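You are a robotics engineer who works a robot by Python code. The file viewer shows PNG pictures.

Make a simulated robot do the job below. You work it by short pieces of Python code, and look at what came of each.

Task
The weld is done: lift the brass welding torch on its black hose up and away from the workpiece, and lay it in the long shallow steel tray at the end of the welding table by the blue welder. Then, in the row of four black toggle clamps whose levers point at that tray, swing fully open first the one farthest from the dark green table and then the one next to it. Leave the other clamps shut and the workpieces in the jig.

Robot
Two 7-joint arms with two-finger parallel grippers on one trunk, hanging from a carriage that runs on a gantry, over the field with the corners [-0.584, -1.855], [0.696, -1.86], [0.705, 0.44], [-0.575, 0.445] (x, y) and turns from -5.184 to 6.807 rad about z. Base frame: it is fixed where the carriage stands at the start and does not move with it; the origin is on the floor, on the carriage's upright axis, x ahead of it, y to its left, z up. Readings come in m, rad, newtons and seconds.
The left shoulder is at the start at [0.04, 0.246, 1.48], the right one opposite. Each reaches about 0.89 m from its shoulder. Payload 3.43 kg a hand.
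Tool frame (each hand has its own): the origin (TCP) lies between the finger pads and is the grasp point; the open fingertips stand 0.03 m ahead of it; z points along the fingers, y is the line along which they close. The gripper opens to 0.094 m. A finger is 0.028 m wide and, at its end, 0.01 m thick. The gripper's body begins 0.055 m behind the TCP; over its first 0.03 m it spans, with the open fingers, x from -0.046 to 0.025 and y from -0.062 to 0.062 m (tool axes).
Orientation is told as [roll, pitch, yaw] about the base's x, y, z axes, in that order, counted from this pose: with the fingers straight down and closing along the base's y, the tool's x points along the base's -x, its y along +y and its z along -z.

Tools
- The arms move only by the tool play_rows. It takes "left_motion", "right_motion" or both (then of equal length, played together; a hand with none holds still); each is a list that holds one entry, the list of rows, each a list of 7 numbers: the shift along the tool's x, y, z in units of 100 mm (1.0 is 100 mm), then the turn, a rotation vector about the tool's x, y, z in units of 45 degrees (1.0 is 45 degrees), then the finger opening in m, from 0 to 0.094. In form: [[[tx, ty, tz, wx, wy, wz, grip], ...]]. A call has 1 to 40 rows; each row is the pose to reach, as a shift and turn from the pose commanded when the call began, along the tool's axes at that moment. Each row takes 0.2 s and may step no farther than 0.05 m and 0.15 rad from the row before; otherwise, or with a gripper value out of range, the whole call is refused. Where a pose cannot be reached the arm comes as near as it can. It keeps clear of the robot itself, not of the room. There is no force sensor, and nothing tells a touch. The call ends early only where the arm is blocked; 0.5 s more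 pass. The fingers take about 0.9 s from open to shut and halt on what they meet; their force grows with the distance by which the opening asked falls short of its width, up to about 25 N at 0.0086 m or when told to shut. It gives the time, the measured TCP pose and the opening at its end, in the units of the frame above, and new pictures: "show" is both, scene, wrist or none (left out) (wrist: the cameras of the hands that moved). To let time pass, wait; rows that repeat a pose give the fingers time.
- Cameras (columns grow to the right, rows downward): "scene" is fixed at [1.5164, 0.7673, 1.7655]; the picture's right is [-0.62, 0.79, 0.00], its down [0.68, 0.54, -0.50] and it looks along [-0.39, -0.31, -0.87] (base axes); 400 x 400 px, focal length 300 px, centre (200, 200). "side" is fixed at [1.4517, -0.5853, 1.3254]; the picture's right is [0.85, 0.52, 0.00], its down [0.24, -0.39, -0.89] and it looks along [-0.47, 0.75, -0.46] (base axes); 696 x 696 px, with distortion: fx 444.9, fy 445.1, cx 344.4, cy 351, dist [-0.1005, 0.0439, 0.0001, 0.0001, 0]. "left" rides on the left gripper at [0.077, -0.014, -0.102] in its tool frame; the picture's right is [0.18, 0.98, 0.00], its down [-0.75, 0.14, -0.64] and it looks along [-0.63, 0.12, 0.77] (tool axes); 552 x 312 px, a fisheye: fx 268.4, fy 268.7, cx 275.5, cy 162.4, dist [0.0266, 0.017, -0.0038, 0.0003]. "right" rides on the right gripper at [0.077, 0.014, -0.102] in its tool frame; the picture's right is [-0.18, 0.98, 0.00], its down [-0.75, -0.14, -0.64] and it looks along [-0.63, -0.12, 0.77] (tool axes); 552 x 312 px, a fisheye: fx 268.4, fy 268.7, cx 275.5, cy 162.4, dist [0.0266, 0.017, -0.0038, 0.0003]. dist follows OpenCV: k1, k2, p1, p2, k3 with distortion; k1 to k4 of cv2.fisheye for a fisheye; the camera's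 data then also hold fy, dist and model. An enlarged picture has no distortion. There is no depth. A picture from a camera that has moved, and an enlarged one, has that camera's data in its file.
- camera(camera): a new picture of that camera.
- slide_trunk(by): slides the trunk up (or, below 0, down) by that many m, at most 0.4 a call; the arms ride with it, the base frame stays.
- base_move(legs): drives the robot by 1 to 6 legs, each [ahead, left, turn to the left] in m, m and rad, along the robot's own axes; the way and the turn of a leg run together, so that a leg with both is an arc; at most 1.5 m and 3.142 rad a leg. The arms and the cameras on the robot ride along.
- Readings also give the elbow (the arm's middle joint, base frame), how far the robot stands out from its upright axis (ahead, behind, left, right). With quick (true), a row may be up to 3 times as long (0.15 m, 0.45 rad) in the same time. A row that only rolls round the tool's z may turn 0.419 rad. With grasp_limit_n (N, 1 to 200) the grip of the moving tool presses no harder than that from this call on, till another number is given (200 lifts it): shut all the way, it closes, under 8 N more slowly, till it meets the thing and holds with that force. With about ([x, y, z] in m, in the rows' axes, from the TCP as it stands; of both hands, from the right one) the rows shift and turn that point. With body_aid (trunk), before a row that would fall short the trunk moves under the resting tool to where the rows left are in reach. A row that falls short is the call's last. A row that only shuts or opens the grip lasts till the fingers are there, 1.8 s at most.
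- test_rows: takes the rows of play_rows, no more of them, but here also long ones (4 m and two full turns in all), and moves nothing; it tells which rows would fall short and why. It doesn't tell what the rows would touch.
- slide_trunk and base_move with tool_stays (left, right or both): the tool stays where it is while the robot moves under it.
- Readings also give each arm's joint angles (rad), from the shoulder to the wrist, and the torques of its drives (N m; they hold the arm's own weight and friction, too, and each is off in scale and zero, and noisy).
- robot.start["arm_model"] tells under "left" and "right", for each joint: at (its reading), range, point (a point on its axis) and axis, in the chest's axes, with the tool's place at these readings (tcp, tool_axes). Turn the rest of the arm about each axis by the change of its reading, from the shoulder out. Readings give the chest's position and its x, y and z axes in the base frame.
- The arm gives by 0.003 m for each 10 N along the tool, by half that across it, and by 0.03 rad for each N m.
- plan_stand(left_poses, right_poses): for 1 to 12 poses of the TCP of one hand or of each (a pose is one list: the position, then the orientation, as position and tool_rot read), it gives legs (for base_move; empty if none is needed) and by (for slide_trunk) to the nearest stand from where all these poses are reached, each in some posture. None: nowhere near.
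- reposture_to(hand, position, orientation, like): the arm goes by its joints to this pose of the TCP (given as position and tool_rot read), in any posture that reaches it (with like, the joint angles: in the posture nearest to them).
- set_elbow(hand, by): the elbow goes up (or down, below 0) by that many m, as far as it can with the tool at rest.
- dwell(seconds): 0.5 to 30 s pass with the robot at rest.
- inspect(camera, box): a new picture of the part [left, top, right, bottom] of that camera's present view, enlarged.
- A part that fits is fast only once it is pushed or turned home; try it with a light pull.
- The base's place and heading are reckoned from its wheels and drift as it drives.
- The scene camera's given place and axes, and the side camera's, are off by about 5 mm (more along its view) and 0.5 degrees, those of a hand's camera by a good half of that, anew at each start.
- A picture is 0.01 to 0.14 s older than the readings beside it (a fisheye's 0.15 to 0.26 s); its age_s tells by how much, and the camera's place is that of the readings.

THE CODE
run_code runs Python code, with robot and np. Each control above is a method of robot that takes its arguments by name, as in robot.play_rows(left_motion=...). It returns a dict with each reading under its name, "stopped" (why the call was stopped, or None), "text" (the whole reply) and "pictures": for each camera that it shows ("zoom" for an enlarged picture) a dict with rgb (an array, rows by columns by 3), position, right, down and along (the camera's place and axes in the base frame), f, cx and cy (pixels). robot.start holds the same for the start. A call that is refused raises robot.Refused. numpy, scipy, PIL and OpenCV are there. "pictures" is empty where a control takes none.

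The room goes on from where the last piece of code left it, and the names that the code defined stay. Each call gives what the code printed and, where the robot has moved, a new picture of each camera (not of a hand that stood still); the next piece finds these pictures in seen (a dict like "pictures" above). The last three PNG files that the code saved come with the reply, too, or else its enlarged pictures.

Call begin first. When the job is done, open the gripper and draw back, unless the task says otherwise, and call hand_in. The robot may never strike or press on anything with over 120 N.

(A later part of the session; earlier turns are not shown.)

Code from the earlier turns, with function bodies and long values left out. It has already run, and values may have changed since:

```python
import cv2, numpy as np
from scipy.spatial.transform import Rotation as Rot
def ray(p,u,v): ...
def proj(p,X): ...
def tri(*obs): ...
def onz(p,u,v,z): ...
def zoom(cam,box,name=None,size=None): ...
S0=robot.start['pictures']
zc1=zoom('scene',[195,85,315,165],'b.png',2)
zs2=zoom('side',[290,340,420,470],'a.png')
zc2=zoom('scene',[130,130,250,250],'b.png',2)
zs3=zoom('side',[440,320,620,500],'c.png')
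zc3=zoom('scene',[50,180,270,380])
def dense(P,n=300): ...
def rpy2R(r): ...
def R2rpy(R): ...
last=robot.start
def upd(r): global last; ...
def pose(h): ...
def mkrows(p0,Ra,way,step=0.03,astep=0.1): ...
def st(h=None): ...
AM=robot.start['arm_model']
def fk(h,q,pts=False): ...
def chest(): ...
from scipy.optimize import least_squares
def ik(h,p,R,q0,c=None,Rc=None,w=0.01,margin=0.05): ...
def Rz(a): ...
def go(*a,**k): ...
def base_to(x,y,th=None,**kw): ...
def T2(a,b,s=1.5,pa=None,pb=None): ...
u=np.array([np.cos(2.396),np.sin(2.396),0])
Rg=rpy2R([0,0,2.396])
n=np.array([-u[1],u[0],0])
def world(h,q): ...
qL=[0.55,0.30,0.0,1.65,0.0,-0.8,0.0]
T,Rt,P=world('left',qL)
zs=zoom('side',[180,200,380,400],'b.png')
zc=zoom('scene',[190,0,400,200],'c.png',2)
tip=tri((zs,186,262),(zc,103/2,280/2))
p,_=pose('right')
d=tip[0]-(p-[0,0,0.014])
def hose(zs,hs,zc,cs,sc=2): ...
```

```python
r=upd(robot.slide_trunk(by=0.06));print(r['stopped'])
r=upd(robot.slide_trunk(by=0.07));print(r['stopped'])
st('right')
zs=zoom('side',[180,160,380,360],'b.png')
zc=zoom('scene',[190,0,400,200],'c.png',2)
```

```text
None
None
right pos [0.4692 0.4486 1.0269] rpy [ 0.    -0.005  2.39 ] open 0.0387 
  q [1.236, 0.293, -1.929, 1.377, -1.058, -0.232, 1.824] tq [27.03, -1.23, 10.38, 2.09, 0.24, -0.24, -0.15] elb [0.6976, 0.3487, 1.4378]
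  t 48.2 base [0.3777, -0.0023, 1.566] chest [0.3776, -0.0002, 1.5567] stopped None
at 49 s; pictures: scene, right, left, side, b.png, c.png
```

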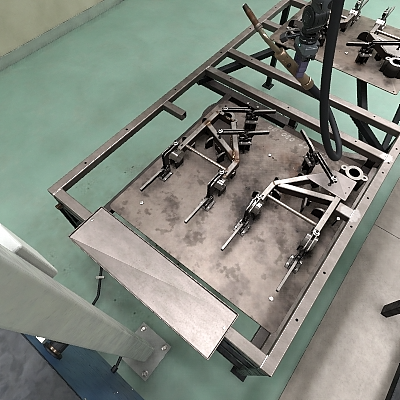

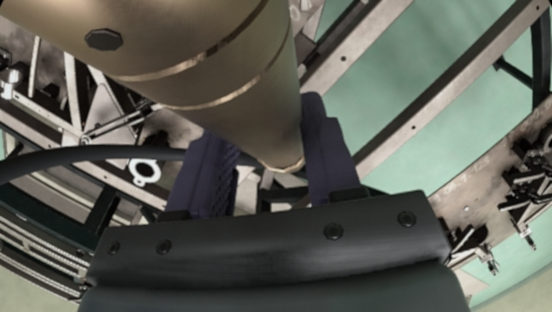

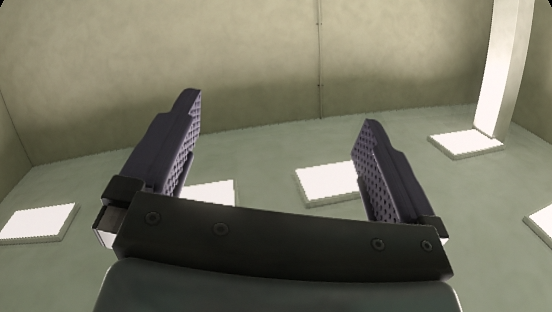

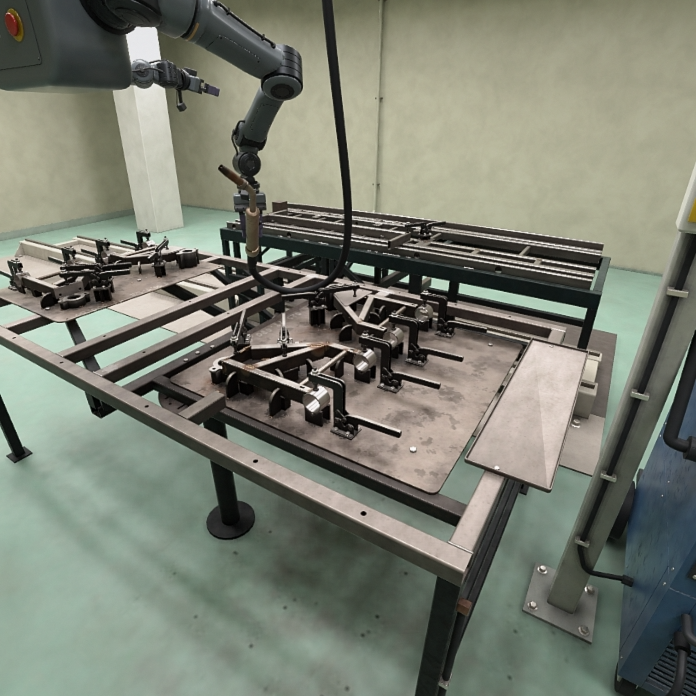

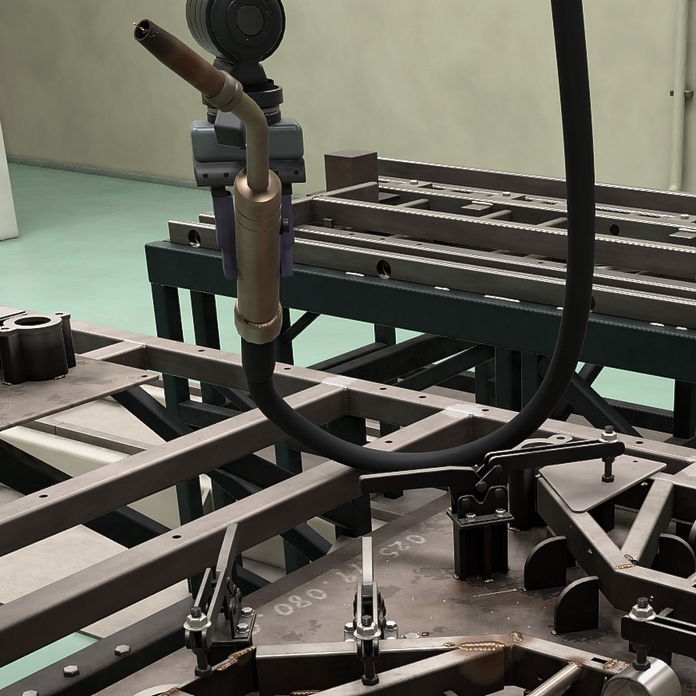

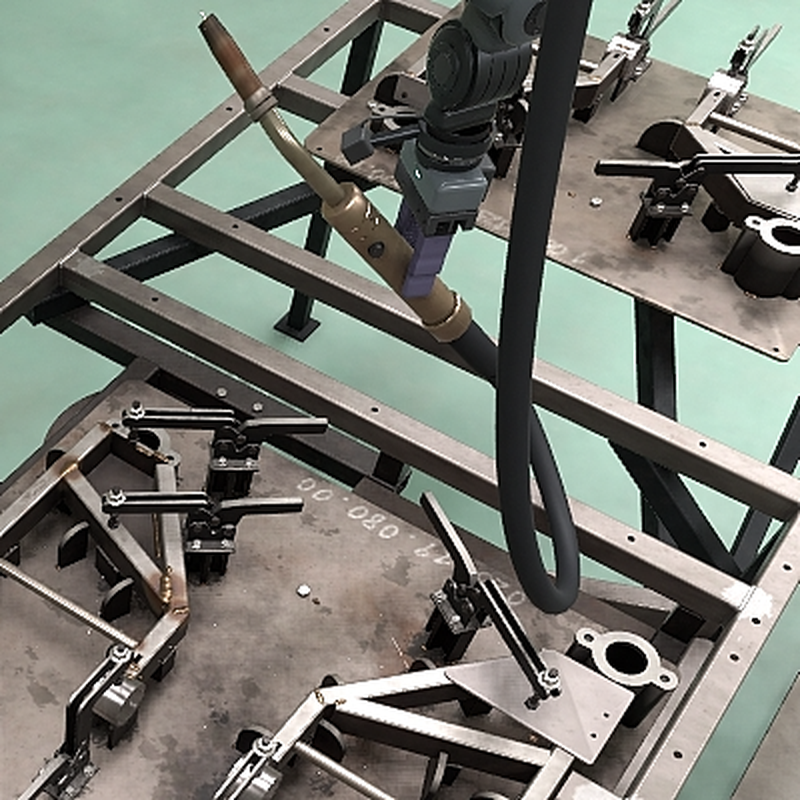

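```python
import time
cal=[((0.4349,0.4793,0.7577),(322,173)),((0.5572,0.3653,0.7559),(220.5,196.5)),((0.453,0.404,0.7662),(269,149.7)),((0.5808,0.4482,0.7625),(247.5,220)),((0.363,0.3248,0.6351),(209,139))]
pairs=[(zs3,a,zc3,b) for a,b in [((93,522),(93,67)),((425,645),(33,121)),((343,75),(342,262)),((563,123),(286,344)),((214,555),(76,89)),((418,105),(316,287))]]+[(zs2,(657,581),zc2,(38.5,241.5)),(zs2,(135,148),zc2,(151,36))]
def corr(p,x):
    R=Rot.from_rotvec(x[:3]).as_matrix();q=dict(p)
    for k in('right','down','along'): q[k]=R@np.array(p[k])
    q['position']=np.array(p['position'])+x[3:6];return q
def res(x):
    r=[]
    for X,uv in cal:
        o,d=ray(corr(zc1,x),*uv);v=np.array(X)-o;r+=list((v-d*(v@d))/0.002)
    for a,ua,b,ub in pairs:
        o1,d1=ray(a,*ua);o2,d2=ray(corr(b,x),*ub);nn=np.cross(d1,d2);r.append((o1-o2)@nn/np.linalg.norm(nn)/0.003)
    return np.r_[r,x[:3]/0.009,x[3:]/0.006]
s=least_squares(res,np.zeros(6));XS=s.x;print(XS,s.fun.round(1))
C=lambda p:corr(p,XS)
for nme,a,b in [('c1',(93,522),(93,67)),('c2',(425,645),(33,121)),('c3',(343,75),(342,262)),('c4',(563,123),(286,344)),('b1',(214,555),(76,89)),('b2',(418,105),(316,287))]:
    print(nme,tri((zs3,*a),(C(zc3),*b)))
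f_=tri((zs,257,183),(C(zc),170,98.5));r_=tri((zs,259,330),(C(zc),227.5,163.5));print(f_,r_)
p,R=pose('right');a=R.T@(f_[0]-p);b=R.T@(r_[0]-p);print(a,b,'tilt',np.degrees(np.arctan2(b[2]-a[2],a[0]-b[0])),'z at x=0',a[2]+(b[2]-a[2])*a[0]/(a[0]-b[0]))
hose(zs,[(567,0),(578,150),(578,280),(560,375),(510,438),(430,460),(360,457),(290,422),(258,375)],C(zc),[(565,0),(535,200),(515,400),(522,530),(550,600),(565,550),(545,470),(490,365)])
zc=zoom('scene',[270,40,330,100],'c.png',2)
```

```text
[ 0.0335  0.0004 -0.0208  0.0001 -0.0334  0.0117] [ -0.3  -3.6   1.2   1.1 -15.    3.9   0.   -2.3   0.7  -0.1  -1.    0.4
  -2.4  20.2  -5.6  -0.3  -2.5   0.4   0.8  -1.7   0.4  -0.2   0.6   3.7
   0.   -2.3   0.   -5.6   2. ]
c1 (array([1.2994, 0.1196, 0.7261]), [0.0004, 0.0004])
c2 (array([1.4644, 0.1156, 0.7287]), [0.0037, 0.0037])
c3 (array([1.3045, 0.7678, 0.7297]), [0.0006, 0.0006])
c4 (array([1.4718, 0.7645, 0.7312]), [0.0012, 0.0012])
b1 (array([1.3599, 0.1294, 0.7254]), [0.0025, 0.0025])
b2 (array([1.3669, 0.7541, 0.7239]), [0.0006, 0.0006])
(array([0.5464, 0.3815, 1.1005]), [0.0004, 0.0004]) (array([0.4175, 0.5028, 0.9304]), [0.0009, 0.0009])
[ 0.1018 -0.0037 -0.0741] [-0.0743 -0.0043  0.0969] tilt 44.15971142637459 z at x=0 0.02474180097339093
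(565, 0) []
(535, 200) []
(515, 400) [(array([578., 142.]), array([0.706, 0.632, 1.115])), (array([273., 402.]), array([0.347, 0.587, 0.823]))]
(522, 530) [(array([577., 291.]), array([0.671, 0.688, 0.963])), (array([399., 461.]), array([0.445, 0.676, 0.747]))]
(550, 600) [(array([550., 395.]), array([0.602, 0.745, 0.831])), (array([503., 442.]), array([0.538, 0.746, 0.765]))]
(565, 550) [(array([576., 301.]), array([0.645, 0.73 , 0.941])), (array([412., 461.]), array([0.421, 0.729, 0.726]))]
(545, 470) [(array([580., 209.]), array([0.68 , 0.679, 1.045])), (array([324., 444.]), array([0.351, 0.658, 0.755]))]
(490, 365) [(array([576., 109.]), array([0.721, 0.604, 1.146])), (array([258., 375.]), array([0.368, 0.547, 0.867]))]
at 49 s; pictures: c.png
```

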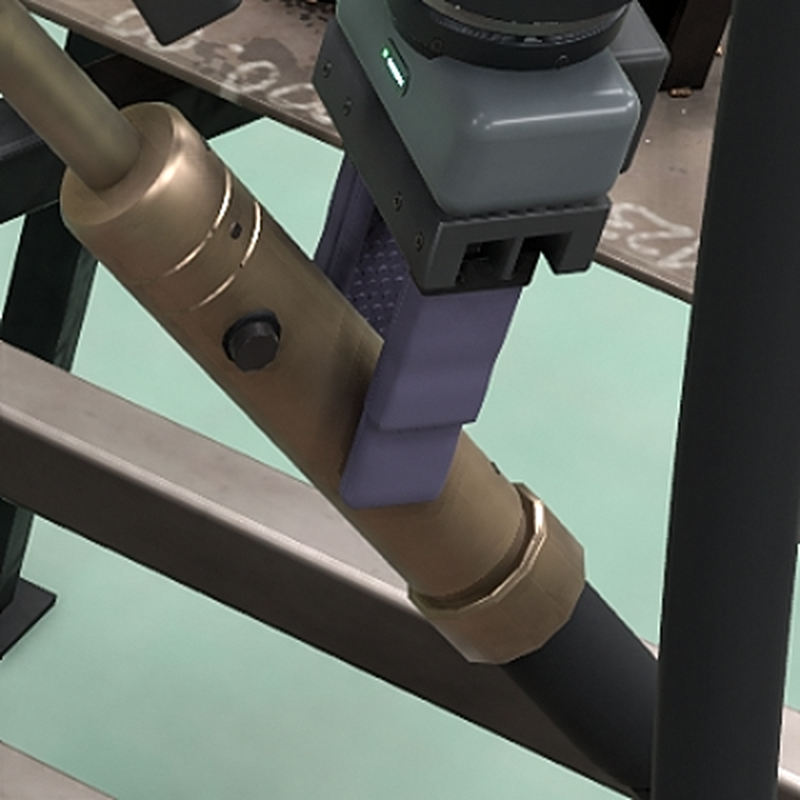

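```python
cal=[cal[0],cal[2],cal[3]]
s=least_squares(res,np.zeros(6));XS=s.x;print(XS,s.fun.round(1))
for nme,a,b in [('c1',(93,522),(93,67)),('c2',(425,645),(33,121)),('c3',(343,75),(342,262)),('c4',(563,123),(286,344)),('b1',(214,555),(76,89)),('b2',(418,105),(316,287))]:
    print(nme,tri((zs3,*a),(C(zc3),*b)))
zs3_=zoom('side',[180,160,380,360]);zc3_=zoom('scene',[190,0,400,200])
f_=tri((zs3_,257,183),(C(zc3_),170,98.5));r_=tri((zs3_,259,330),(C(zc3_),227.5,163.5));print(f_,r_)
p,R=pose('right');a=R.T@(f_[0]-p);b=R.T@(r_[0]-p);print(a,b,'tilt',np.degrees(np.arctan2(b[2]-a[2],a[0]-b[0])),'z at x=0',a[2]+(b[2]-a[2])*a[0]/(a[0]-b[0]))
print('tip',tri((zs3_,143,31),(C(zc3_),103.5,10)))
import importlib
for m in('jax','torch','mujoco','numba','matplotlib'): print(m,importlib.util.find_spec(m) is not None)
z1=zoom('side',[225,185,285,265],'a.png')
z2=zoom('right',[100,0,400,260],'b.png',1.5)
```

```text
[ 0.0053  0.0032 -0.0079  0.0004  0.004   0.0031] [-0.3 -0.9  0.5  0.2  0.4 -0.4 -0.1  0.8 -0.2  0.8 -0.8  0.  -0.1 -0.4
 -0.1  0.3  0.2  0.6  0.4 -0.9  0.1  0.7  0.5]
c1 (array([1.3012, 0.1188, 0.7265]), [0.0013, 0.0013])
c2 (array([1.4669, 0.1166, 0.7277]), [0.0012, 0.0012])
c3 (array([1.3034, 0.7729, 0.7275]), [0.0, 0.0])
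c4 (array([1.4705, 0.7718, 0.728 ]), [0.0002, 0.0002])
b1 (array([1.3618, 0.1294, 0.7251]), [0.0006, 0.0006])
b2 (array([1.3658, 0.76  , 0.7213]), [0.0002, 0.0002])
(array([0.5429, 0.3849, 1.1   ]), [0.0, 0.0]) (array([0.4179, 0.5021, 0.931 ]), [0.0005, 0.0005])
[ 0.0969 -0.0038 -0.0736] [-0.0735 -0.004   0.0963] tilt 44.90549043492581 z at x=0 0.023011613106017223
tip (array([0.5837, 0.24  , 1.2291]), [0.0005, 0.0005])
jax False
torch False
mujoco True
numba False
matplotlib False
at 49 s; pictures: a.png, b.png
```

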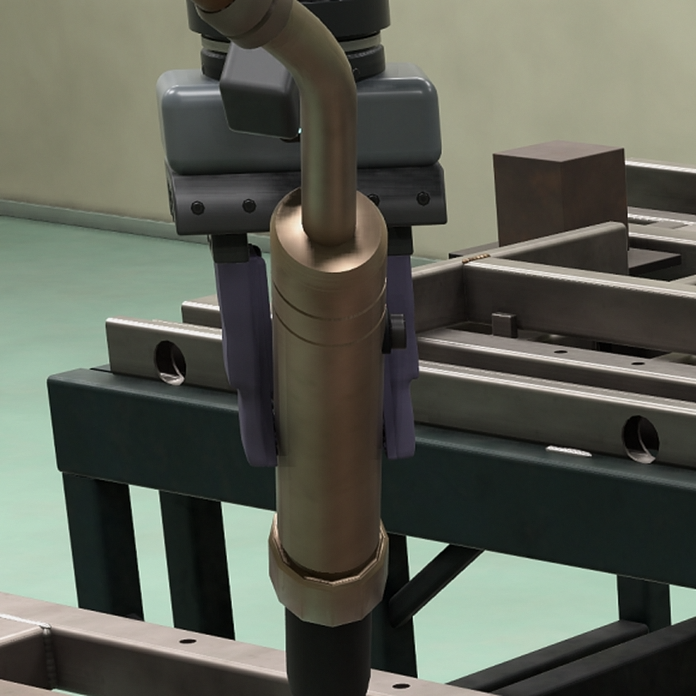

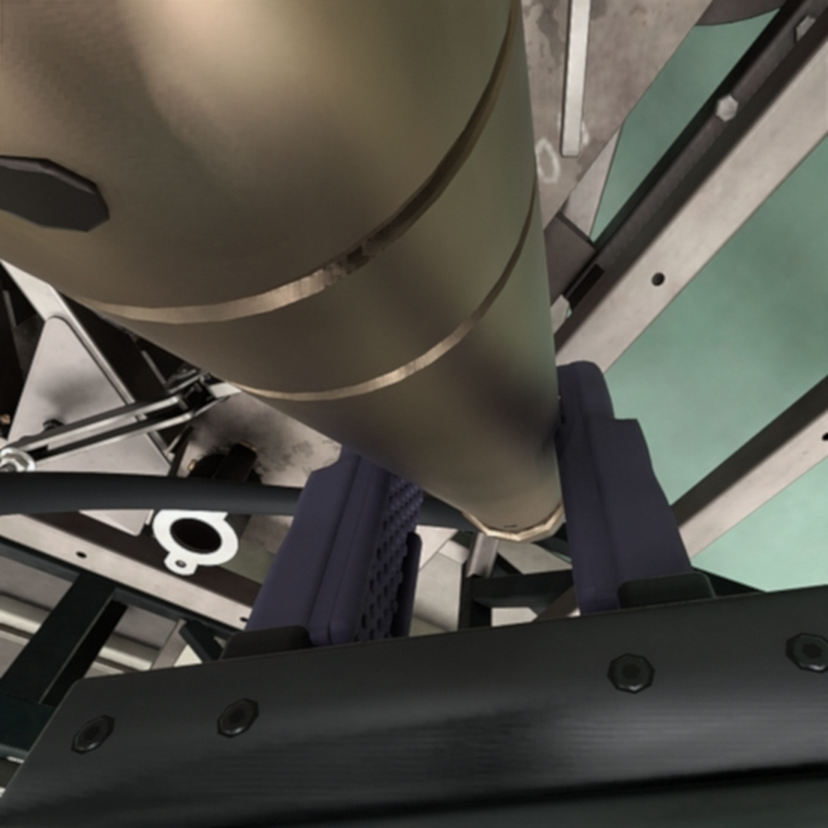

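```python
from scipy.integrate import solve_bvp
zs2_=zoom('side',[180,200,380,400])
ez=np.array([0,0,1.])
def projN(p,X):
    d=X-p['position'];c=np.stack([d@p['right'],d@p['down'],d@p['along']],1)
    x,y=c[:,0]/c[:,2],c[:,1]/c[:,2]
    if p.get('model')=='radial':
        k=p['dist'];r2=x*x+y*y;f=1+k[0]*r2+k[1]*r2*r2;x,y=x*f,y*f
    return np.stack([p['f']*x+p['cx'],p.get('fy',p['f'])*y+p['cy']],1)
def rod(rb,tb,L,B,tau,anc,guess,pin=False):
    # s from boot end to anchor; unit weight per length; B=EI/w; n: force of the farther part on the nearer
    def f(s,y,p):
        t=y[3:6];m=y[6:9];nn=p[:,None]+ez[:,None]*(s*L)
        return L*np.vstack([t,np.cross(m,t,axis=0)/B,-np.cross(t,nn,axis=0)])
    def bc(a,b,p):
        return np.r_[a[:3]-rb,a[3:6]-tb,b[:3]-anc,(b[6:8] if pin else b[3:5]),a[6:9]@tb-tau]
    s=solve_bvp(f,bc,guess[0],guess[1],p=guess[2],tol=1e-3,max_nodes=600)
    return s
def mkguess(P,B):
    P=np.array(P);d=np.r_[0,np.cumsum(np.linalg.norm(np.diff(P,axis=0),axis=1))]
    from scipy.interpolate import CubicSpline
    cs=CubicSpline(d,P);s=np.linspace(0,1,60);x=s*d[-1];t=cs(x,1);t/=np.linalg.norm(t,axis=1)[:,None]
    return (s,np.vstack([cs(x).T,t.T,B*np.cross(t,cs(x,2)).T]),np.array([0,0,-0.3])),d[-1]
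t3=(r_[0]-f_[0]);t3/=np.linalg.norm(t3);rb3=r_[0]+0.1*t3
t2=u*np.cos(0.3)-ez*np.sin(0.3);rb2=np.array([0.47,0.449,0.8986-0.013])-0.014*u+t2*(0.11+0.1)
print(rb3,projN(zs3_,rb3[None]),projN(C(zc3_),rb3[None])*2,rb2,projN(C(zc3_),rb2[None])*2)
obs={3:[(zs3_,[(567,0),(578,150),(578,280),(560,375),(510,438),(430,460),(360,457),(290,422)]),(C(zc3_),np.array([(565,0),(535,200),(515,400),(522,530),(550,600),(565,550),(545,470)])/2),(S0['side'],[(327.5,0),(336,90),(344,165)])],
     2:[(zs2_,[(543,0),(545,100),(537,190),(505,250),(450,279),(390,288),(330,284)]),(C(zc3_),np.array([(575,0),(550,170),(540,350),(550,480),(585,560),(620,580),(640,545),(615,480),(565,415)])/2),(S0['side'],[(323,0),(329,100),(335,195)])]}
anc0=np.array([0.71,0.49,2.0])
g3,L3=mkguess([rb3,(0.36,0.62,0.79),(0.43,0.70,0.75),(0.54,0.745,0.78),(0.62,0.73,0.87),(0.671,0.688,0.97),(0.706,0.632,1.115),(0.72,0.53,1.5),anc0],0.02)
g2,L2=mkguess([rb2,(0.31,0.68,0.78),(0.4,0.77,0.76),(0.53,0.774,0.82),(0.642,0.674,0.992),(0.67,0.622,1.119),(0.70,0.52,1.5),anc0],0.02)
print(L3,L2)
GS={3:g3,2:g2};ST={3:(rb3,t3),2:(rb2,t2)}
def resid(x,pin=False,show=False):
    L,B=x[0],x[1];anc=x[2:5];r=[]
    for k,tau in((3,x[5]),(2,x[6])):
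        s=rod(*ST[k],L,B,tau,anc,GS[k],pin)
        if not s.success: return np.full(NR,1.)
        X=s.sol(np.linspace(0,1,1500))[:3].T
        for p,pts in obs[k]:
            uv=projN(p,X)
            for q in pts:
                d=np.linalg.norm(uv-q,axis=1);i=min(d.argmin(),len(d)-2);tt=uv[i+1]-uv[i];tt/=np.linalg.norm(tt)
                r.append(((q[0]-uv[i,0])*tt[1]-(q[1]-uv[i,1])*tt[0])/p['f']*1.4)
        if show: print(k,'n0',s.p,'m0',s.y[6:9,0],'zmin',X[X[:,2].argmin()]);SOL[k]=s
    return np.r_[r,(anc-anc0)*0.05]
NR=sum(len(q) for k in obs for p,q in obs[k])+3;SOL={}
for pin in(True,False):
    s=least_squares(resid,[L3,0.02,*anc0,0,0],args=(pin,),diff_step=None,x_scale=[0.05,0.01,0.03,0.03,0.03,0.02,0.02],max_nfev=30)
    print(pin,s.x,np.sqrt(np.mean(s.fun**2)));resid(s.x,pin,True)
```

```text
[0.3659 0.5508 0.8607] [[260.0865 379.2634]] [[494.6281 370.9669]] [0.3329 0.5756 0.8235] [[515.3351 389.7655]]
1.6360480009158045 1.652411464238933
True [ 1.6361  0.02    0.71    0.49    2.     -0.     -0.    ] 0.09720844865048008
3 n0 [ 0.0507 -0.2837 -0.1395] m0 [ 0.0554 -0.0774 -0.0946] zmin [0.3826 0.7138 0.7609]
2 n0 [ 0.1078 -0.2902 -0.3738] m0 [ 0.0249 -0.0188 -0.1002] zmin [0.2767 0.7019 0.7961]
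False [ 1.646   0.015   0.7116  0.4874  1.9956 -0.0017 -0.0045] 0.04682909494380372
3 n0 [ 0.0137 -0.2037 -0.1118] m0 [ 0.0164 -0.0889 -0.0713] zmin [0.4317 0.6963 0.7357]
2 n0 [ 0.0719 -0.2564 -0.2769] m0 [ 0.0083 -0.0413 -0.0952] zmin [0.3091 0.7395 0.7801]
at 49 s; pictures: 072_zoom.png
```

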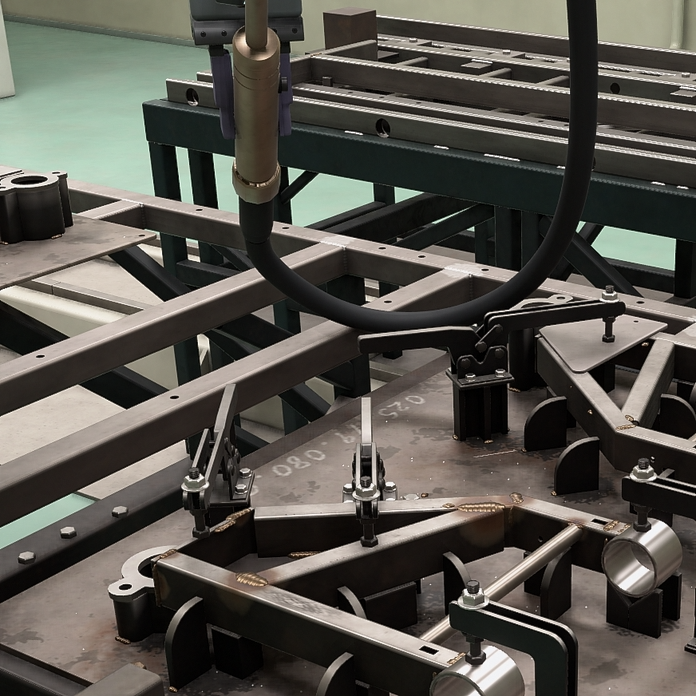

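```python
def warm(s): 
    ss=np.linspace(0,1,80);return (ss,s.sol(ss),s.p)
for B in(0.015,0.01,0.007,0.005,0.0035,0.0025,0.0017,0.001):
    x=[1.65,B,*anc0,0,0]
    r=resid(np.array(x),False,True);print(B,np.sqrt(np.mean(r**2)))
    for k in(2,3): GS[k]=warm(SOL[k])
```

```text
0.015 1.0
3 n0 [ 0.0133 -0.1357 -0.1379] m0 [-0.0042 -0.0707 -0.0459] zmin [0.4534 0.6708 0.721 ]
0.01 1.0
3 n0 [ 0.0195 -0.088  -0.1555] m0 [-0.0137 -0.0565 -0.0291] zmin [0.4657 0.6408 0.7091]
0.007 1.0
3 n0 [ 0.0274 -0.0582 -0.176 ] m0 [-0.0165 -0.0441 -0.0183] zmin [0.4708 0.616  0.7011]
0.005 1.0
3 n0 [ 0.0351 -0.0387 -0.1972] m0 [-0.0161 -0.0333 -0.0112] zmin [0.4717 0.5954 0.6953]
0.0035 1.0
3 n0 [ 0.0409 -0.0279 -0.214 ] m0 [-0.0144 -0.0256 -0.0071] zmin [0.4705 0.5811 0.6913]
0.0025 1.0
3 n0 [ 0.0458 -0.0208 -0.2286] m0 [-0.012  -0.0192 -0.0044] zmin [0.4703 0.5689 0.6877]
0.0017 1.0
3 n0 [ 0.0503 -0.016  -0.2413] m0 [-0.0092 -0.0134 -0.0024] zmin [0.4708 0.5574 0.6834]
0.001 1.0
at 49 s; pictures: none, as the robot has not moved
```

```python
hose(zs3_,[(567,0),(578,150),(578,280),(560,375),(510,438),(430,460),(360,457),(290,422),(258,375)],C(zc3_),[(515,400),(522,530),(535,580),(550,600),(565,585),(565,550),(545,470),(490,365)])
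def resid1(x,k=3,pin=False,show=False):
    L,B,tau=x[:3];anc=x[3:6];r=[]
    s=rod(*ST[k],L,B,tau,anc,GS[k],pin)
    if not s.success: return np.full(sum(len(q) for p,q in obs[k])+3,1.)
    X=s.sol(np.linspace(0,1,1500))[:3].T
    for p,pts in obs[k]:
        uv=projN(p,X)
        for q in pts:
            d=np.linalg.norm(uv-q,axis=1);i=min(d.argmin(),len(d)-2);tt=uv[i+1]-uv[i];tt/=np.linalg.norm(tt)
            r.append(((q[0]-uv[i,0])*tt[1]-(q[1]-uv[i,1])*tt[0])/p['f']*1.4)
    if show: print(k,'n0',s.p,'m0',s.y[6:9,0],'zmin',X[X[:,2].argmin()]);SOL[k]=s
    return np.r_[r,(anc-anc0)*0.1]
for pin in(True,False):
  for tau in(-0.05,0,0.05):
    GS[3]=g3
    r=resid1(np.array([1.65,0.015,0,*anc0]),3,pin,True);GS[3]=warm(SOL[3])
    s=least_squares(resid1,[1.65,0.015,tau,*anc0],args=(3,pin),x_scale=[0.05,0.01,0.02,0.03,0.03,0.03],max_nfev=25,diff_step=None,jac='3-point')
    print(pin,s.x,np.sqrt(np.mean(s.fun**2)));resid1(s.x,3,pin,True)
```

```text
(515, 400) [(array([578., 147.]), array([0.702, 0.64 , 1.109])), (array([273., 402.]), array([0.35 , 0.583, 0.825]))]
(522, 530) [(array([577., 296.]), array([0.668, 0.692, 0.957])), (array([399., 461.]), array([0.449, 0.671, 0.749]))]
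(535, 580) [(array([565., 363.]), array([0.635, 0.723, 0.877])), (array([523., 428.]), array([0.575, 0.721, 0.802])), (array([472., 454.]), array([0.517, 0.716, 0.757]))]
(550, 600) [(array([544., 403.]), array([0.595, 0.744, 0.821])), (array([507., 440.]), array([0.546, 0.742, 0.77 ]))]
(565, 585) [(array([567., 356.]), array([0.622, 0.749, 0.876])), (array([467., 455.]), array([0.488, 0.746, 0.742]))]
(565, 550) [(array([576., 306.]), array([0.642, 0.733, 0.935])), (array([412., 461.]), array([0.426, 0.723, 0.729]))]
(545, 470) [(array([580., 216.]), array([0.676, 0.685, 1.037])), (array([321., 443.]), array([0.354, 0.651, 0.758]))]
(490, 365) [(array([576., 114.]), array([0.717, 0.613, 1.141])), (array([258., 375.]), array([0.37 , 0.544, 0.868]))]
3 n0 [ 0.0197 -0.211  -0.1397] m0 [ 0.0212 -0.0804 -0.0714] zmin [0.4206 0.7056 0.74  ]
True [ 1.65   0.015 -0.05   0.71   0.49   2.   ] 1.0
3 n0 [ 0.0197 -0.211  -0.1397] m0 [ 0.0212 -0.0804 -0.0714] zmin [0.4206 0.7056 0.74  ]
True [1.6685 0.016  0.0058 0.7305 0.4433 1.9872] 0.005819184354792995
3 n0 [ 0.0181 -0.2346 -0.1557] m0 [ 0.0147 -0.0846 -0.0777] zmin [0.4318 0.7052 0.7316]
3 n0 [ 0.0197 -0.211  -0.1397] m0 [ 0.0212 -0.0804 -0.0714] zmin [0.4206 0.7056 0.74  ]
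True [1.65  0.015 0.05  0.71  0.49  2.   ] 1.0
False [ 1.65   0.015 -0.05   0.71   0.49   2.   ] 1.0
False [1.6723 0.0164 0.0051 0.7281 0.4599 1.9931] 0.005741912402080571
3 n0 [ 0.0168 -0.2372 -0.1501] m0 [ 0.0158 -0.087  -0.0793] zmin [0.4313 0.705  0.7318]
False [1.65  0.015 0.05  0.71  0.49  2.   ] 1.0
at 49 s; pictures: none, as the robot has not moved
```

```python
HP=dict(L=1.6723,B=0.0164,anc=np.array([0.7281,0.4599,1.9931]))
GS[3]=g3;resid1(np.array([1.65,0.015,0,*anc0]),3,True,True)
s3=rod(rb3,t3,HP['L'],HP['B'],0.005,HP['anc'],warm(SOL[3]));print(s3.success,s3.p,s3.y[6:9,0])
def jac(h,q):
    c,Rc=chest();m=AM[h];R=np.eye(3);t=np.zeros(3);P=[];A=[]
    for i in range(7):
        a=np.array(m['axis'][i]);a=a/np.linalg.norm(a);p=np.array(m['point'][i])
        P.append(c+Rc@(R@p+t));A.append(Rc@R@a)
        Ri=Rot.from_rotvec(a*(q[i]-m['at'][i])).as_matrix();t=R@(p-Ri@p)+t;R=R@Ri
    return np.array(P),np.array(A)
rs=[upd(robot.dwell(seconds=0.5))['right_joint torques'] for i in range(4)];print(np.array(rs))
P,A=jac('right',last['right_joint angles'])
p,R=pose('right');piv=p+R@np.array([0.007,0,0.016])
def tq(F,M,at): return -np.array([A[i]@(np.cross(at-P[i],F)+M) for i in range(7)])
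cols=np.stack([tq(s3.p,s3.y[6:9,0],rb3),tq(-ez,np.zeros(3),piv),tq(np.zeros(3),np.cross(-t3,-ez),piv)],1);print(cols)
dt=np.mean(rs,0)-np.array([21.14,-0.64,6.38,2.42,-0.08,0.31,-0.01]);sg=np.array([1.2,0.8,0.8,0.8,0.1,0.2,0.04])
x=np.linalg.lstsq(cols/sg[:,None],dt/sg,rcond=None)[0];print('w,mg,mgd',x,dt,cols@x,np.sqrt(np.diag(np.linalg.inv((cols/sg[:,None]).T@(cols/sg[:,None])))))
st('right')
```

```text
3 n0 [ 0.0197 -0.211  -0.1397] m0 [ 0.0212 -0.0804 -0.0714] zmin [0.4206 0.7056 0.74  ]
True [ 0.0166 -0.2367 -0.1492] [ 0.0157 -0.0873 -0.0792]
[[28.75 -1.07 11.38  3.29  0.11 -0.3  -0.09]
 [28.38 -1.52 11.04  3.    0.14 -0.18 -0.1 ]
 [28.22 -1.51 11.06  3.14  0.13 -0.17 -0.09]
 [28.19 -1.34 11.08  3.05  0.13 -0.18 -0.1 ]]
[[ 0.2243  0.406  -0.4819]
 [-0.0711 -0.0509  0.1726]
 [ 0.1825  0.2567 -0.6128]
 [ 0.0131  0.0586 -0.05  ]
 [ 0.1292 -0.0047 -0.6694]
 [-0.0226  0.0006  0.1819]
 [-0.0561 -0.     -0.0013]]
w,mg,mgd [ 1.4399 16.7341 -0.1954] [ 7.245  -0.72    4.76    0.7     0.2075 -0.5175 -0.085 ] [ 7.2108 -0.9872  4.6784  1.009   0.2386 -0.0574 -0.0808] [0.7087 2.1005 0.2005]
right pos [0.4685 0.4497 1.0292] rpy [-0.004 -0.007  2.396] open 0.0387 
  q [1.236, 0.293, -1.929, 1.381, -1.059, -0.236, 1.822] tq [28.19, -1.34, 11.08, 3.05, 0.13, -0.18, -0.1] elb [0.6976, 0.3487, 1.4378]
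  t 51.1 base [0.3777, -0.0022, 1.566] chest [0.3775, 0.0, 1.5568] stopped None
at 51 s; pictures: scene, side
```

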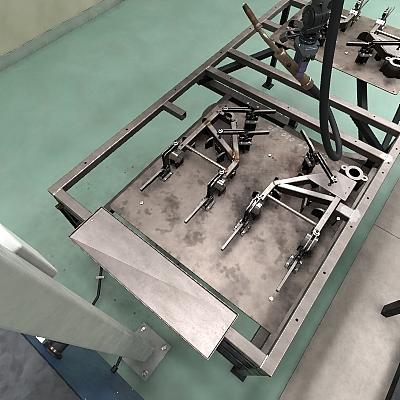

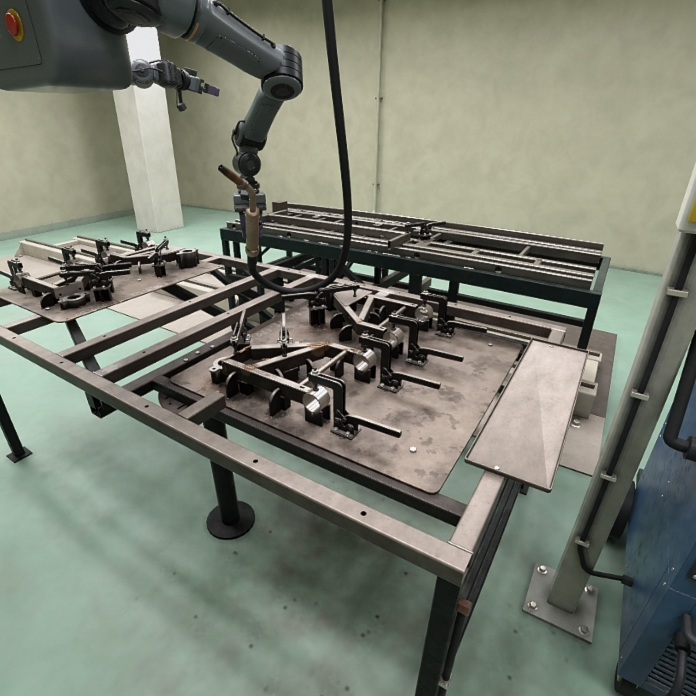

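```python
PV=np.array([0.007,0,0.016]);TD=np.array([-0.707,0,0.707]);BT=np.array([-0.144,0,0.167]);TIP=R.T@(np.array([0.5837,0.24,1.2291])-p)+[0,0.004,0];print(TIP)
def simpath(W,s0,nsub=8,verbose=True):
    s=s0;out=[]
    for a,b in zip(W[:-1],W[1:]):
        for i in range(1,nsub+1):
            w=np.array(a)+(np.array(b)-np.array(a))*i/nsub
            Rw=rpy2R([0,np.radians(w[3]-45),np.radians(w[4])]);rb=w[:3]+Rw@BT
            s2=rod(rb,Rw@TD,HP['L'],HP['B'],0,HP['anc'],warm(s))
            if not s2.success: print('fail',w);return out
            s=s2
            if i%(nsub//2)==0:
                M=Rw.T@(np.cross(rb-w[:3]-Rw@PV,s.p)+s.y[6:9,0]);X=s.sol(np.linspace(0,1,200))[:3].T
                wr=w[:3]-0.17*Rw[:,2]
                if verbose: print(w.round(2),'Mup %.3f pry %.3f'%(M[1],M@np.array([0.707,0,0.707])),'F',s.p.round(2),'low',X[X[:,2].argmin()].round(2),'wrist-hose %.2f'%np.linalg.norm(X-wr,axis=1).min(),'tip',(w[:3]+Rw@TIP).round(2))
                out.append((w,s))
    return out
W=[(0.469,0.449,1.029,45,137),(0.469,0.449,1.03,45,137),(0.48,0.44,1.17,58,110),(0.55,0.42,1.25,65,90),(0.75,0.42,1.27,65,90),(0.95,0.42,1.22,55,100),(1.15,0.44,1.12,40,105),(1.3,0.46,1.0,25,105),(1.39,0.48,0.88,10,100),(1.39,0.48,0.755,0,97)]
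o=simpath(W,s3)
```

```text
[ 0.2255  0.0791 -0.2018]
[  0.47   0.45   1.03  45.   137.  ] Mup 0.106 pry 0.075 F [ 0.01 -0.21 -0.11] low [0.45 0.69 0.73] wrist-hose 0.29 tip [0.58 0.24 1.23]
[  0.47   0.45   1.03  45.   137.  ] Mup 0.106 pry 0.075 F [ 0.01 -0.21 -0.11] low [0.45 0.69 0.73] wrist-hose 0.29 tip [0.58 0.24 1.23]
[  0.47   0.44   1.1   51.5  123.5 ] Mup 0.102 pry 0.050 F [-0.07 -0.13 -0.18] low [0.54 0.66 0.74] wrist-hose 0.31 tip [0.52 0.23 1.33]
[  0.48   0.44   1.17  58.   110.  ] Mup 0.087 pry 0.026 F [-0.13 -0.07 -0.27] low [0.61 0.62 0.77] wrist-hose 0.33 tip [0.47 0.25 1.42]
[  0.52   0.43   1.21  61.5  100.  ] Mup 0.076 pry 0.005 F [-0.18 -0.04 -0.32] low [0.68 0.59 0.78] wrist-hose 0.31 tip [0.46 0.26 1.47]
[ 0.55  0.42  1.25 65.   90.  ] Mup 0.069 pry -0.016 F [-0.22 -0.02 -0.37] low [0.74 0.56 0.8 ] wrist-hose 0.28 tip [0.47 0.28 1.52]
[ 0.65  0.42  1.26 65.   90.  ] Mup 0.065 pry -0.035 F [-0.27  0.01 -0.37] low [0.83 0.54 0.8 ] wrist-hose 0.20 tip [0.57 0.28 1.53]
fail [ 0.75  0.42  1.27 65.   90.  ]
at 51 s; pictures: none, as the robot has not moved
```

```python
cC1=tri((zs3_,362,478),(C(zc3_),214,247));cC2=tri((zs3_,609,430),(C(zc3_),276.5,338));print(cC1,cC2)
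segs=[(cC1[0],cC2[0]),((0.453,0.404,0.767),(0.605,0.205,0.795)),((0.581,0.448,0.763),(0.724,0.275,0.785))]+[((0.91,y,0.80),(0.99,y,0.78)) for y in(0.165,0.365,0.57,0.77)]+[((0.35,0.0,0.72),(0.35,0.9,0.72))]
OB=np.vstack([np.linspace(a,b,30) for a,b in segs])
def simpath(W,s0,nsub=12,pr=2):
    s=s0;out=[]
    for a,b in zip(W[:-1],W[1:]):
        cl=9
        for i in range(1,nsub+1):
            w=np.array(a)+(np.array(b)-np.array(a))*i/nsub
            Rw=rpy2R([0,np.radians(w[3]-45),np.radians(w[4])]);rb=w[:3]+Rw@BT
            s2=rod(rb,Rw@TD,HP['L'],HP['B'],0,HP['anc'],warm(s))
            if not s2.success: print('fail',w);return out
            s=s2;X=s.sol(np.linspace(0,1,200))[:3].T
            cl=min(cl,np.linalg.norm(X[:,None]-OB[None],axis=2).min())
            if i%(nsub//pr)==0:
                M=Rw.T@(np.cross(rb-w[:3]-Rw@PV,s.p)+s.y[6:9,0]);wr=w[:3]-0.17*Rw[:,2]
                print(w.round(2),'Mup %.3f pry %.3f'%(M[1],M@np.array([0.707,0,0.707])),'F',s.p.round(2),'low',X[X[:,2].argmin()].round(2),'clear %.3f'%cl,'wr %.2f'%np.linalg.norm(X-wr,axis=1).min(),'tip',(w[:3]+Rw@TIP).round(2));cl=9
                out.append((w,s))
    return out
W=[(0.469,0.449,1.029,45,137),(0.38,0.47,1.15,52,110),(0.28,0.42,1.27,52,75),(0.35,0.15,1.30,50,65),(0.65,0.02,1.30,48,85),(0.95,0.05,1.27,45,110),(1.25,0.2,1.15,35,120),(1.39,0.42,0.98,20,115),(1.39,0.48,0.85,5,100),(1.39,0.48,0.755,0,97)]
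o=simpath(W,s3)
```

```text
(array([0.4876, 0.561 , 0.7705]), [0.0015, 0.0015]) (array([0.6519, 0.7886, 0.7869]), [0.0009, 0.0009])
[  0.42   0.46   1.09  48.5  123.5 ] Mup 0.111 pry 0.066 F [-0.03 -0.15 -0.16] low [0.48 0.68 0.75] clear 0.004 wr 0.33 tip [0.48 0.24 1.3 ]
[  0.38   0.47   1.15  52.   110.  ] Mup 0.107 pry 0.057 F [-0.05 -0.1  -0.23] low [0.51 0.67 0.77] clear 0.004 wr 0.37 tip [0.37 0.26 1.38]
[ 0.33  0.44  1.21 52.   92.5 ] Mup 0.103 pry 0.042 F [-0.07 -0.07 -0.32] low [0.53 0.64 0.81] clear 0.009 wr 0.37 tip [0.26 0.24 1.44]
[ 0.28  0.42  1.27 52.   75.  ] Mup 0.104 pry 0.023 F [-0.1  -0.04 -0.4 ] low [0.55 0.61 0.84] clear 0.041 wr 0.37 tip [0.15 0.25 1.5 ]
[ 0.32  0.28  1.28 51.   70.  ] Mup 0.116 pry 0.000 F [-0.14 -0.06 -0.45] low [0.6  0.54 0.85] clear 0.075 wr 0.37 tip [0.17 0.12 1.51]
[ 0.35  0.15  1.3  50.   65.  ] Mup 0.130 pry -0.006 F [-0.13 -0.1  -0.49] low [0.62 0.46 0.86] clear 0.100 wr 0.37 tip [ 0.19 -0.    1.52]
[ 0.5   0.08  1.3  49.   75.  ] Mup 0.147 pry -0.010 F [-0.12 -0.17 -0.5 ] low [0.68 0.46 0.86] clear 0.100 wr 0.37 tip [ 0.37 -0.1   1.52]
[ 0.65  0.02  1.3  48.   85.  ] Mup 0.154 pry -0.004 F [-0.04 -0.21 -0.51] low [0.71 0.44 0.86] clear 0.105 wr 0.37 tip [ 0.55 -0.19  1.51]
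[ 0.8   0.04  1.28 46.5  97.5 ] Mup 0.160 pry 0.002 F [ 0.04 -0.22 -0.52] low [0.73 0.47 0.86] clear 0.113 wr 0.37 tip [ 0.75 -0.19  1.49]
[  0.95   0.05   1.27  45.   110.  ] Mup 0.156 pry 0.005 F [ 0.1  -0.18 -0.51] low [0.76 0.45 0.85] clear 0.126 wr 0.37 tip [ 0.95 -0.19  1.47]
[  1.1    0.12   1.21  40.   115.  ] Mup 0.149 pry 0.004 F [ 0.14 -0.12 -0.49] low [0.82 0.48 0.84] clear 0.087 wr 0.37 tip [ 1.13 -0.13  1.39]
[  1.25   0.2    1.15  35.   120.  ] Mup 0.136 pry -0.015 F [ 0.1  -0.07 -0.46] low [0.91 0.52 0.83] clear 0.056 wr 0.37 tip [ 1.31 -0.06  1.31]
[  1.32   0.31   1.06  27.5  117.5 ] Mup 0.128 pry -0.044 F [ 0.06 -0.08 -0.41] low [0.99 0.62 0.82] clear 0.024 wr 0.37 tip [1.38 0.03 1.19]
[  1.39   0.42   0.98  20.   115.  ] Mup 0.111 pry -0.088 F [-0.01 -0.12 -0.35] low [1.09 0.72 0.81] clear 0.066 wr 0.37 tip [1.44 0.12 1.07]
[  1.39   0.45   0.92  12.5  107.5 ] Mup 0.103 pry -0.113 F [-0.05 -0.17 -0.33] low [1.15 0.78 0.81] clear 0.054 wr 0.37 tip [1.4  0.14 0.96]
[  1.39   0.48   0.85   5.   100.  ] Mup 0.084 pry -0.138 F [-0.1  -0.21 -0.3 ] low [1.26 0.81 0.8 ] clear 0.066 wr 0.37 tip [1.36 0.17 0.86]
[ 1.39  0.48  0.8   2.5  98.5 ] Mup 0.064 pry -0.147 F [-0.12 -0.23 -0.28] low [1.33 0.77 0.77] clear 0.106 wr 0.37 tip [1.36 0.17 0.8 ]
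[ 1.39  0.48  0.76  0.   97.  ] Mup 0.039 pry -0.157 F [-0.16 -0.24 -0.25] low [1.36 0.7  0.74] clear 0.112 wr 0.37 tip [1.35 0.17 0.74]
at 51 s; pictures: none, as the robot has not moved
```

```python
def simpath(W,s0,nsub=12,pr=2):
    s=s0;out=[]
    for a,b in zip(W[:-1],W[1:]):
        cl=9
        for i in range(1,nsub+1):
            w=np.array(a)+(np.array(b)-np.array(a))*i/nsub
            Rw=rpy2R([0,np.radians(w[3]-45),np.radians(w[4])]);rb=w[:3]+Rw@BT
            s2=rod(rb,Rw@TD,HP['L'],HP['B'],0,HP['anc'],warm(s))
            if not s2.success: print('fail',w);return out
            s=s2;X=s.sol(np.linspace(0,1,200))[:3].T
            cl=min(cl,np.linalg.norm(X[:,None]-OB[None,:-30],axis=2).min())
            if i%(nsub//pr)==0:
                M=Rw.T@(np.cross(rb-w[:3]-Rw@PV,s.p)+s.y[6:9,0])
                print(w.round(2),'M %.3f pry %.3f'%(M[1]+0.048*np.cos(np.radians(w[3])),M@np.array([0.707,0,0.707])),'low',X[X[:,2].argmin()].round(2),'clear %.3f'%cl,'tip',(w[:3]+Rw@TIP).round(2));cl=9
                out.append((w,s))
    return out
W=[(0.469,0.449,1.029,45,137),(0.36,0.55,1.10,52,115),(0.22,0.60,1.20,60,85),(0.15,0.48,1.32,66,45),(0.25,0.15,1.34,66,45),(0.60,-0.08,1.34,66,78),(1.0,-0.02,1.33,65,115),(1.30,0.18,1.27,58,140),(1.39,0.38,1.15,48,135),(1.39,0.46,1.0,33,120),(1.39,0.48,0.86,15,108),(1.39,0.48,0.755,0,98)]
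o=simpath(W,s3)
```

```text
[  0.41   0.5    1.06  48.5  126.  ] M 0.147 pry 0.079 low [0.46 0.71 0.73] clear 0.003 tip [0.48 0.28 1.28]
[  0.36   0.55   1.1   52.   115.  ] M 0.149 pry 0.083 low [0.46 0.72 0.75] clear 0.004 tip [0.37 0.34 1.33]
[  0.29   0.57   1.15  56.   100.  ] M 0.134 pry 0.087 low [0.46 0.72 0.78] clear 0.013 tip [0.24 0.38 1.39]
[ 0.22  0.6   1.2  60.   85.  ] M 0.113 pry 0.088 low [0.43 0.71 0.81] clear 0.037 tip [0.13 0.44 1.45]
[ 0.18  0.54  1.26 63.   65.  ] M 0.084 pry 0.058 low [0.46 0.63 0.83] clear 0.060 tip [0.05 0.44 1.52]
[ 0.15  0.48  1.32 66.   45.  ] M 0.068 pry 0.031 low [0.47 0.55 0.86] clear 0.069 tip [-0.    0.44  1.59]
[ 0.2   0.32  1.33 66.   45.  ] M 0.075 pry 0.012 low [0.51 0.46 0.86] clear 0.094 tip [0.05 0.27 1.6 ]
[ 0.25  0.15  1.34 66.   45.  ] M 0.074 pry 0.005 low [0.53 0.36 0.87] clear 0.093 tip [0.1  0.11 1.61]
[ 0.42  0.04  1.34 66.   61.5 ] M 0.085 pry 0.001 low [0.62 0.33 0.86] clear 0.088 tip [ 0.29 -0.05  1.61]
[ 0.6  -0.08  1.34 66.   78.  ] M 0.078 pry 0.000 low [0.68 0.27 0.86] clear 0.087 tip [ 0.49 -0.2   1.61]
[ 0.8  -0.05  1.34 65.5  96.5 ] M 0.089 pry -0.000 low [0.75 0.3  0.86] clear 0.076 tip [ 0.74 -0.2   1.6 ]
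[  1.    -0.02   1.33  65.   115.  ] M 0.082 pry -0.002 low [0.83 0.3  0.86] clear 0.087 tip [ 0.99 -0.18  1.6 ]
[  1.15   0.08   1.3   61.5  127.5 ] M 0.090 pry -0.004 low [0.89 0.34 0.85] clear 0.058 tip [ 1.18 -0.09  1.56]
[  1.3    0.18   1.27  58.   140.  ] M 0.086 pry -0.010 low [0.97 0.38 0.85] clear 0.049 tip [1.38 0.01 1.52]
[  1.34   0.28   1.21  53.   137.5 ] M 0.094 pry -0.024 low [0.99 0.46 0.83] clear 0.066 tip [1.44 0.09 1.44]
[  1.39   0.38   1.15  48.   135.  ] M 0.096 pry -0.046 low [1.04 0.55 0.81] clear 0.038 tip [1.49 0.17 1.36]
[  1.39   0.42   1.08  40.5  127.5 ] M 0.107 pry -0.069 low [1.06 0.63 0.79] clear 0.029 tip [1.47 0.18 1.26]
[  1.39   0.46   1.    33.   120.  ] M 0.110 pry -0.098 low [1.1  0.71 0.77] clear 0.063 tip [1.45 0.19 1.15]
[  1.39   0.47   0.93  24.   114.  ] M 0.113 pry -0.117 low [1.14 0.76 0.77] clear 0.034 tip [1.43 0.18 1.04]
[  1.39   0.48   0.86  15.   108.  ] M 0.108 pry -0.136 low [1.21 0.79 0.76] clear 0.032 tip [1.41 0.17 0.92]
[  1.39   0.48   0.81   7.5  103.  ] M 0.101 pry -0.146 low [1.28 0.78 0.75] clear 0.055 tip [1.38 0.17 0.83]
[ 1.39  0.48  0.76  0.   98.  ] M 0.090 pry -0.154 low [1.36 0.7  0.74] clear 0.087 tip [1.35 0.17 0.74]
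at 51 s; pictures: none, as the robot has not moved
```

```python
def evalw(w,s):
    w=np.array(w,float);Rw=rpy2R([0,np.radians(w[3]-45),np.radians(w[4])]);rb=w[:3]+Rw@BT
    s2=rod(rb,Rw@TD,HP['L'],HP['B'],0,HP['anc'],warm(s))
    if not s2.success: return None
    X=s2.sol(np.linspace(0,1,300))[:3].T;D=np.linalg.norm(X[:,None]-OB[None,:-30],axis=2);i,j=np.unravel_index(D.argmin(),D.shape)
    M=Rw.T@(np.cross(rb-w[:3]-Rw@PV,s2.p)+s2.y[6:9,0])
    return dict(s=s2,M=M[1]+0.048*np.cos(np.radians(w[3])),pry=M@np.array([0.707,0,0.707]),cl=D.min(),near=X[i],ob=OB[j],low=X[X[:,2].argmin()],X=X)
w0=np.array((0.469,0.449,1.029,45,137));e0=evalw(w0,s3);print({k:v for k,v in e0.items() if k not in 'sX'})
for d in np.diag([-0.04,0.04,0.04,5,-10]):
    e=evalw(w0+d,e0['s']);print(d,'dM %.3f dpry %.3f'%(e['M']-e0['M'],e['pry']-e0['pry']),'cl %.3f'%e['cl'],e['near']-e['ob'],e['low'])
for W in ([(0.469,0.449,1.029,45,137),(0.36,0.53,1.05,52,130),(0.22,0.60,1.10,57,115),(0.12,0.60,1.2,62,85),(0.12,0.48,1.32,64,45)],
          [(0.469,0.449,1.029,45,137),(0.34,0.47,1.06,51,125),(0.20,0.50,1.12,57,105),(0.12,0.50,1.22,62,75),(0.12,0.40,1.32,62,45)]):
    o=simpath(W,s3);print()
```

```text
{'M': np.float64(0.13933936372152095), 'pry': np.float64(0.07502378358680847), 'cl': np.float64(0.011250859233019831), 'near': array([0.5843, 0.7092, 0.7877]), 'ob': array([0.5896, 0.7022, 0.7807]), 'low': array([0.4424, 0.6874, 0.7249])}
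[-0.04  0.    0.    0.    0.  ] dM 0.003 dpry 0.011 cl 0.030 [-0.0192  0.014   0.0184] [0.4083 0.6841 0.727 ]
[0.   0.04 0.   0.   0.  ] dM 0.007 dpry 0.001 cl 0.007 [-0.0047 -0.0012  0.0045] [0.4535 0.712  0.7218]
[0.   0.   0.04 0.   0.  ] dM 0.011 dpry -0.012 cl 0.003 [ 0.0018 -0.0025  0.0012] [0.4664 0.6762 0.7414]
[0. 0. 0. 5. 0.] dM -0.008 dpry 0.001 cl 0.018 [ 0.0121 -0.008  -0.0103] [0.4643 0.6657 0.7093]
[  0.   0.   0.   0. -10.] dM -0.006 dpry -0.002 cl 0.005 [ 0.002  -0.0047 -0.0016] [0.4786 0.7063 0.7274]
[  0.41   0.49   1.04  48.5  133.5 ] M 0.147 pry 0.087 low [0.43 0.69 0.72] clear 0.008 tip [0.5  0.28 1.25]
[  0.36   0.53   1.05  52.   130.  ] M 0.156 pry 0.097 low [0.4  0.7  0.72] clear 0.010 tip [0.43 0.33 1.28]
[  0.29   0.56   1.08  54.5  122.5 ] M 0.161 pry 0.111 low [0.37 0.72 0.74] clear 0.025 tip [0.32 0.36 1.31]
[  0.22   0.6    1.1   57.   115.  ] M 0.160 pry 0.128 low [0.32 0.74 0.76] clear 0.058 tip [0.22 0.4  1.34]
[  0.17   0.6    1.15  59.5  100.  ] M 0.132 pry 0.127 low [0.33 0.73 0.79] clear 0.092 tip [0.12 0.42 1.4 ]
[ 0.12  0.6   1.2  62.   85.  ] M 0.103 pry 0.120 low [0.34 0.71 0.82] clear 0.102 tip [0.03 0.45 1.46]
[ 0.12  0.54  1.26 63.   65.  ] M 0.077 pry 0.075 low [0.4  0.63 0.84] clear 0.092 tip [-0.02  0.44  1.52]
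[ 0.12  0.48  1.32 64.   45.  ] M 0.072 pry 0.035 low [0.46 0.56 0.87] clear 0.091 tip [-0.04  0.43  1.58]

[  0.4    0.46   1.04  48.   131.  ] M 0.141 pry 0.088 low [0.42 0.68 0.73] clear 0.011 tip [0.49 0.25 1.26]
[  0.34   0.47   1.06  51.   125.  ] M 0.140 pry 0.101 low [0.39 0.68 0.73] clear 0.017 tip [0.39 0.26 1.28]
[  0.27   0.48   1.09  54.   115.  ] M 0.134 pry 0.111 low [0.36 0.68 0.75] clear 0.031 tip [0.28 0.28 1.32]
[  0.2    0.5    1.12  57.   105.  ] M 0.122 pry 0.120 low [0.34 0.67 0.77] clear 0.051 tip [0.17 0.31 1.36]
[ 0.16  0.5   1.17 59.5  90.  ] M 0.101 pry 0.106 low [0.36 0.65 0.8 ] clear 0.071 tip [0.08 0.33 1.42]
[ 0.12  0.5   1.22 62.   75.  ] M 0.080 pry 0.090 low [0.37 0.63 0.82] clear 0.075 tip [0.   0.37 1.48]
[ 0.12  0.45  1.27 62.   60.  ] M 0.075 pry 0.055 low [0.42 0.57 0.85] clear 0.081 tip [-0.03  0.35  1.53]
[ 0.12  0.4   1.32 62.   45.  ] M 0.081 pry 0.027 low [0.46 0.52 0.87] clear 0.085 tip [-0.05  0.35  1.58]
at 51 s; pictures: none, as the robot has not moved
```

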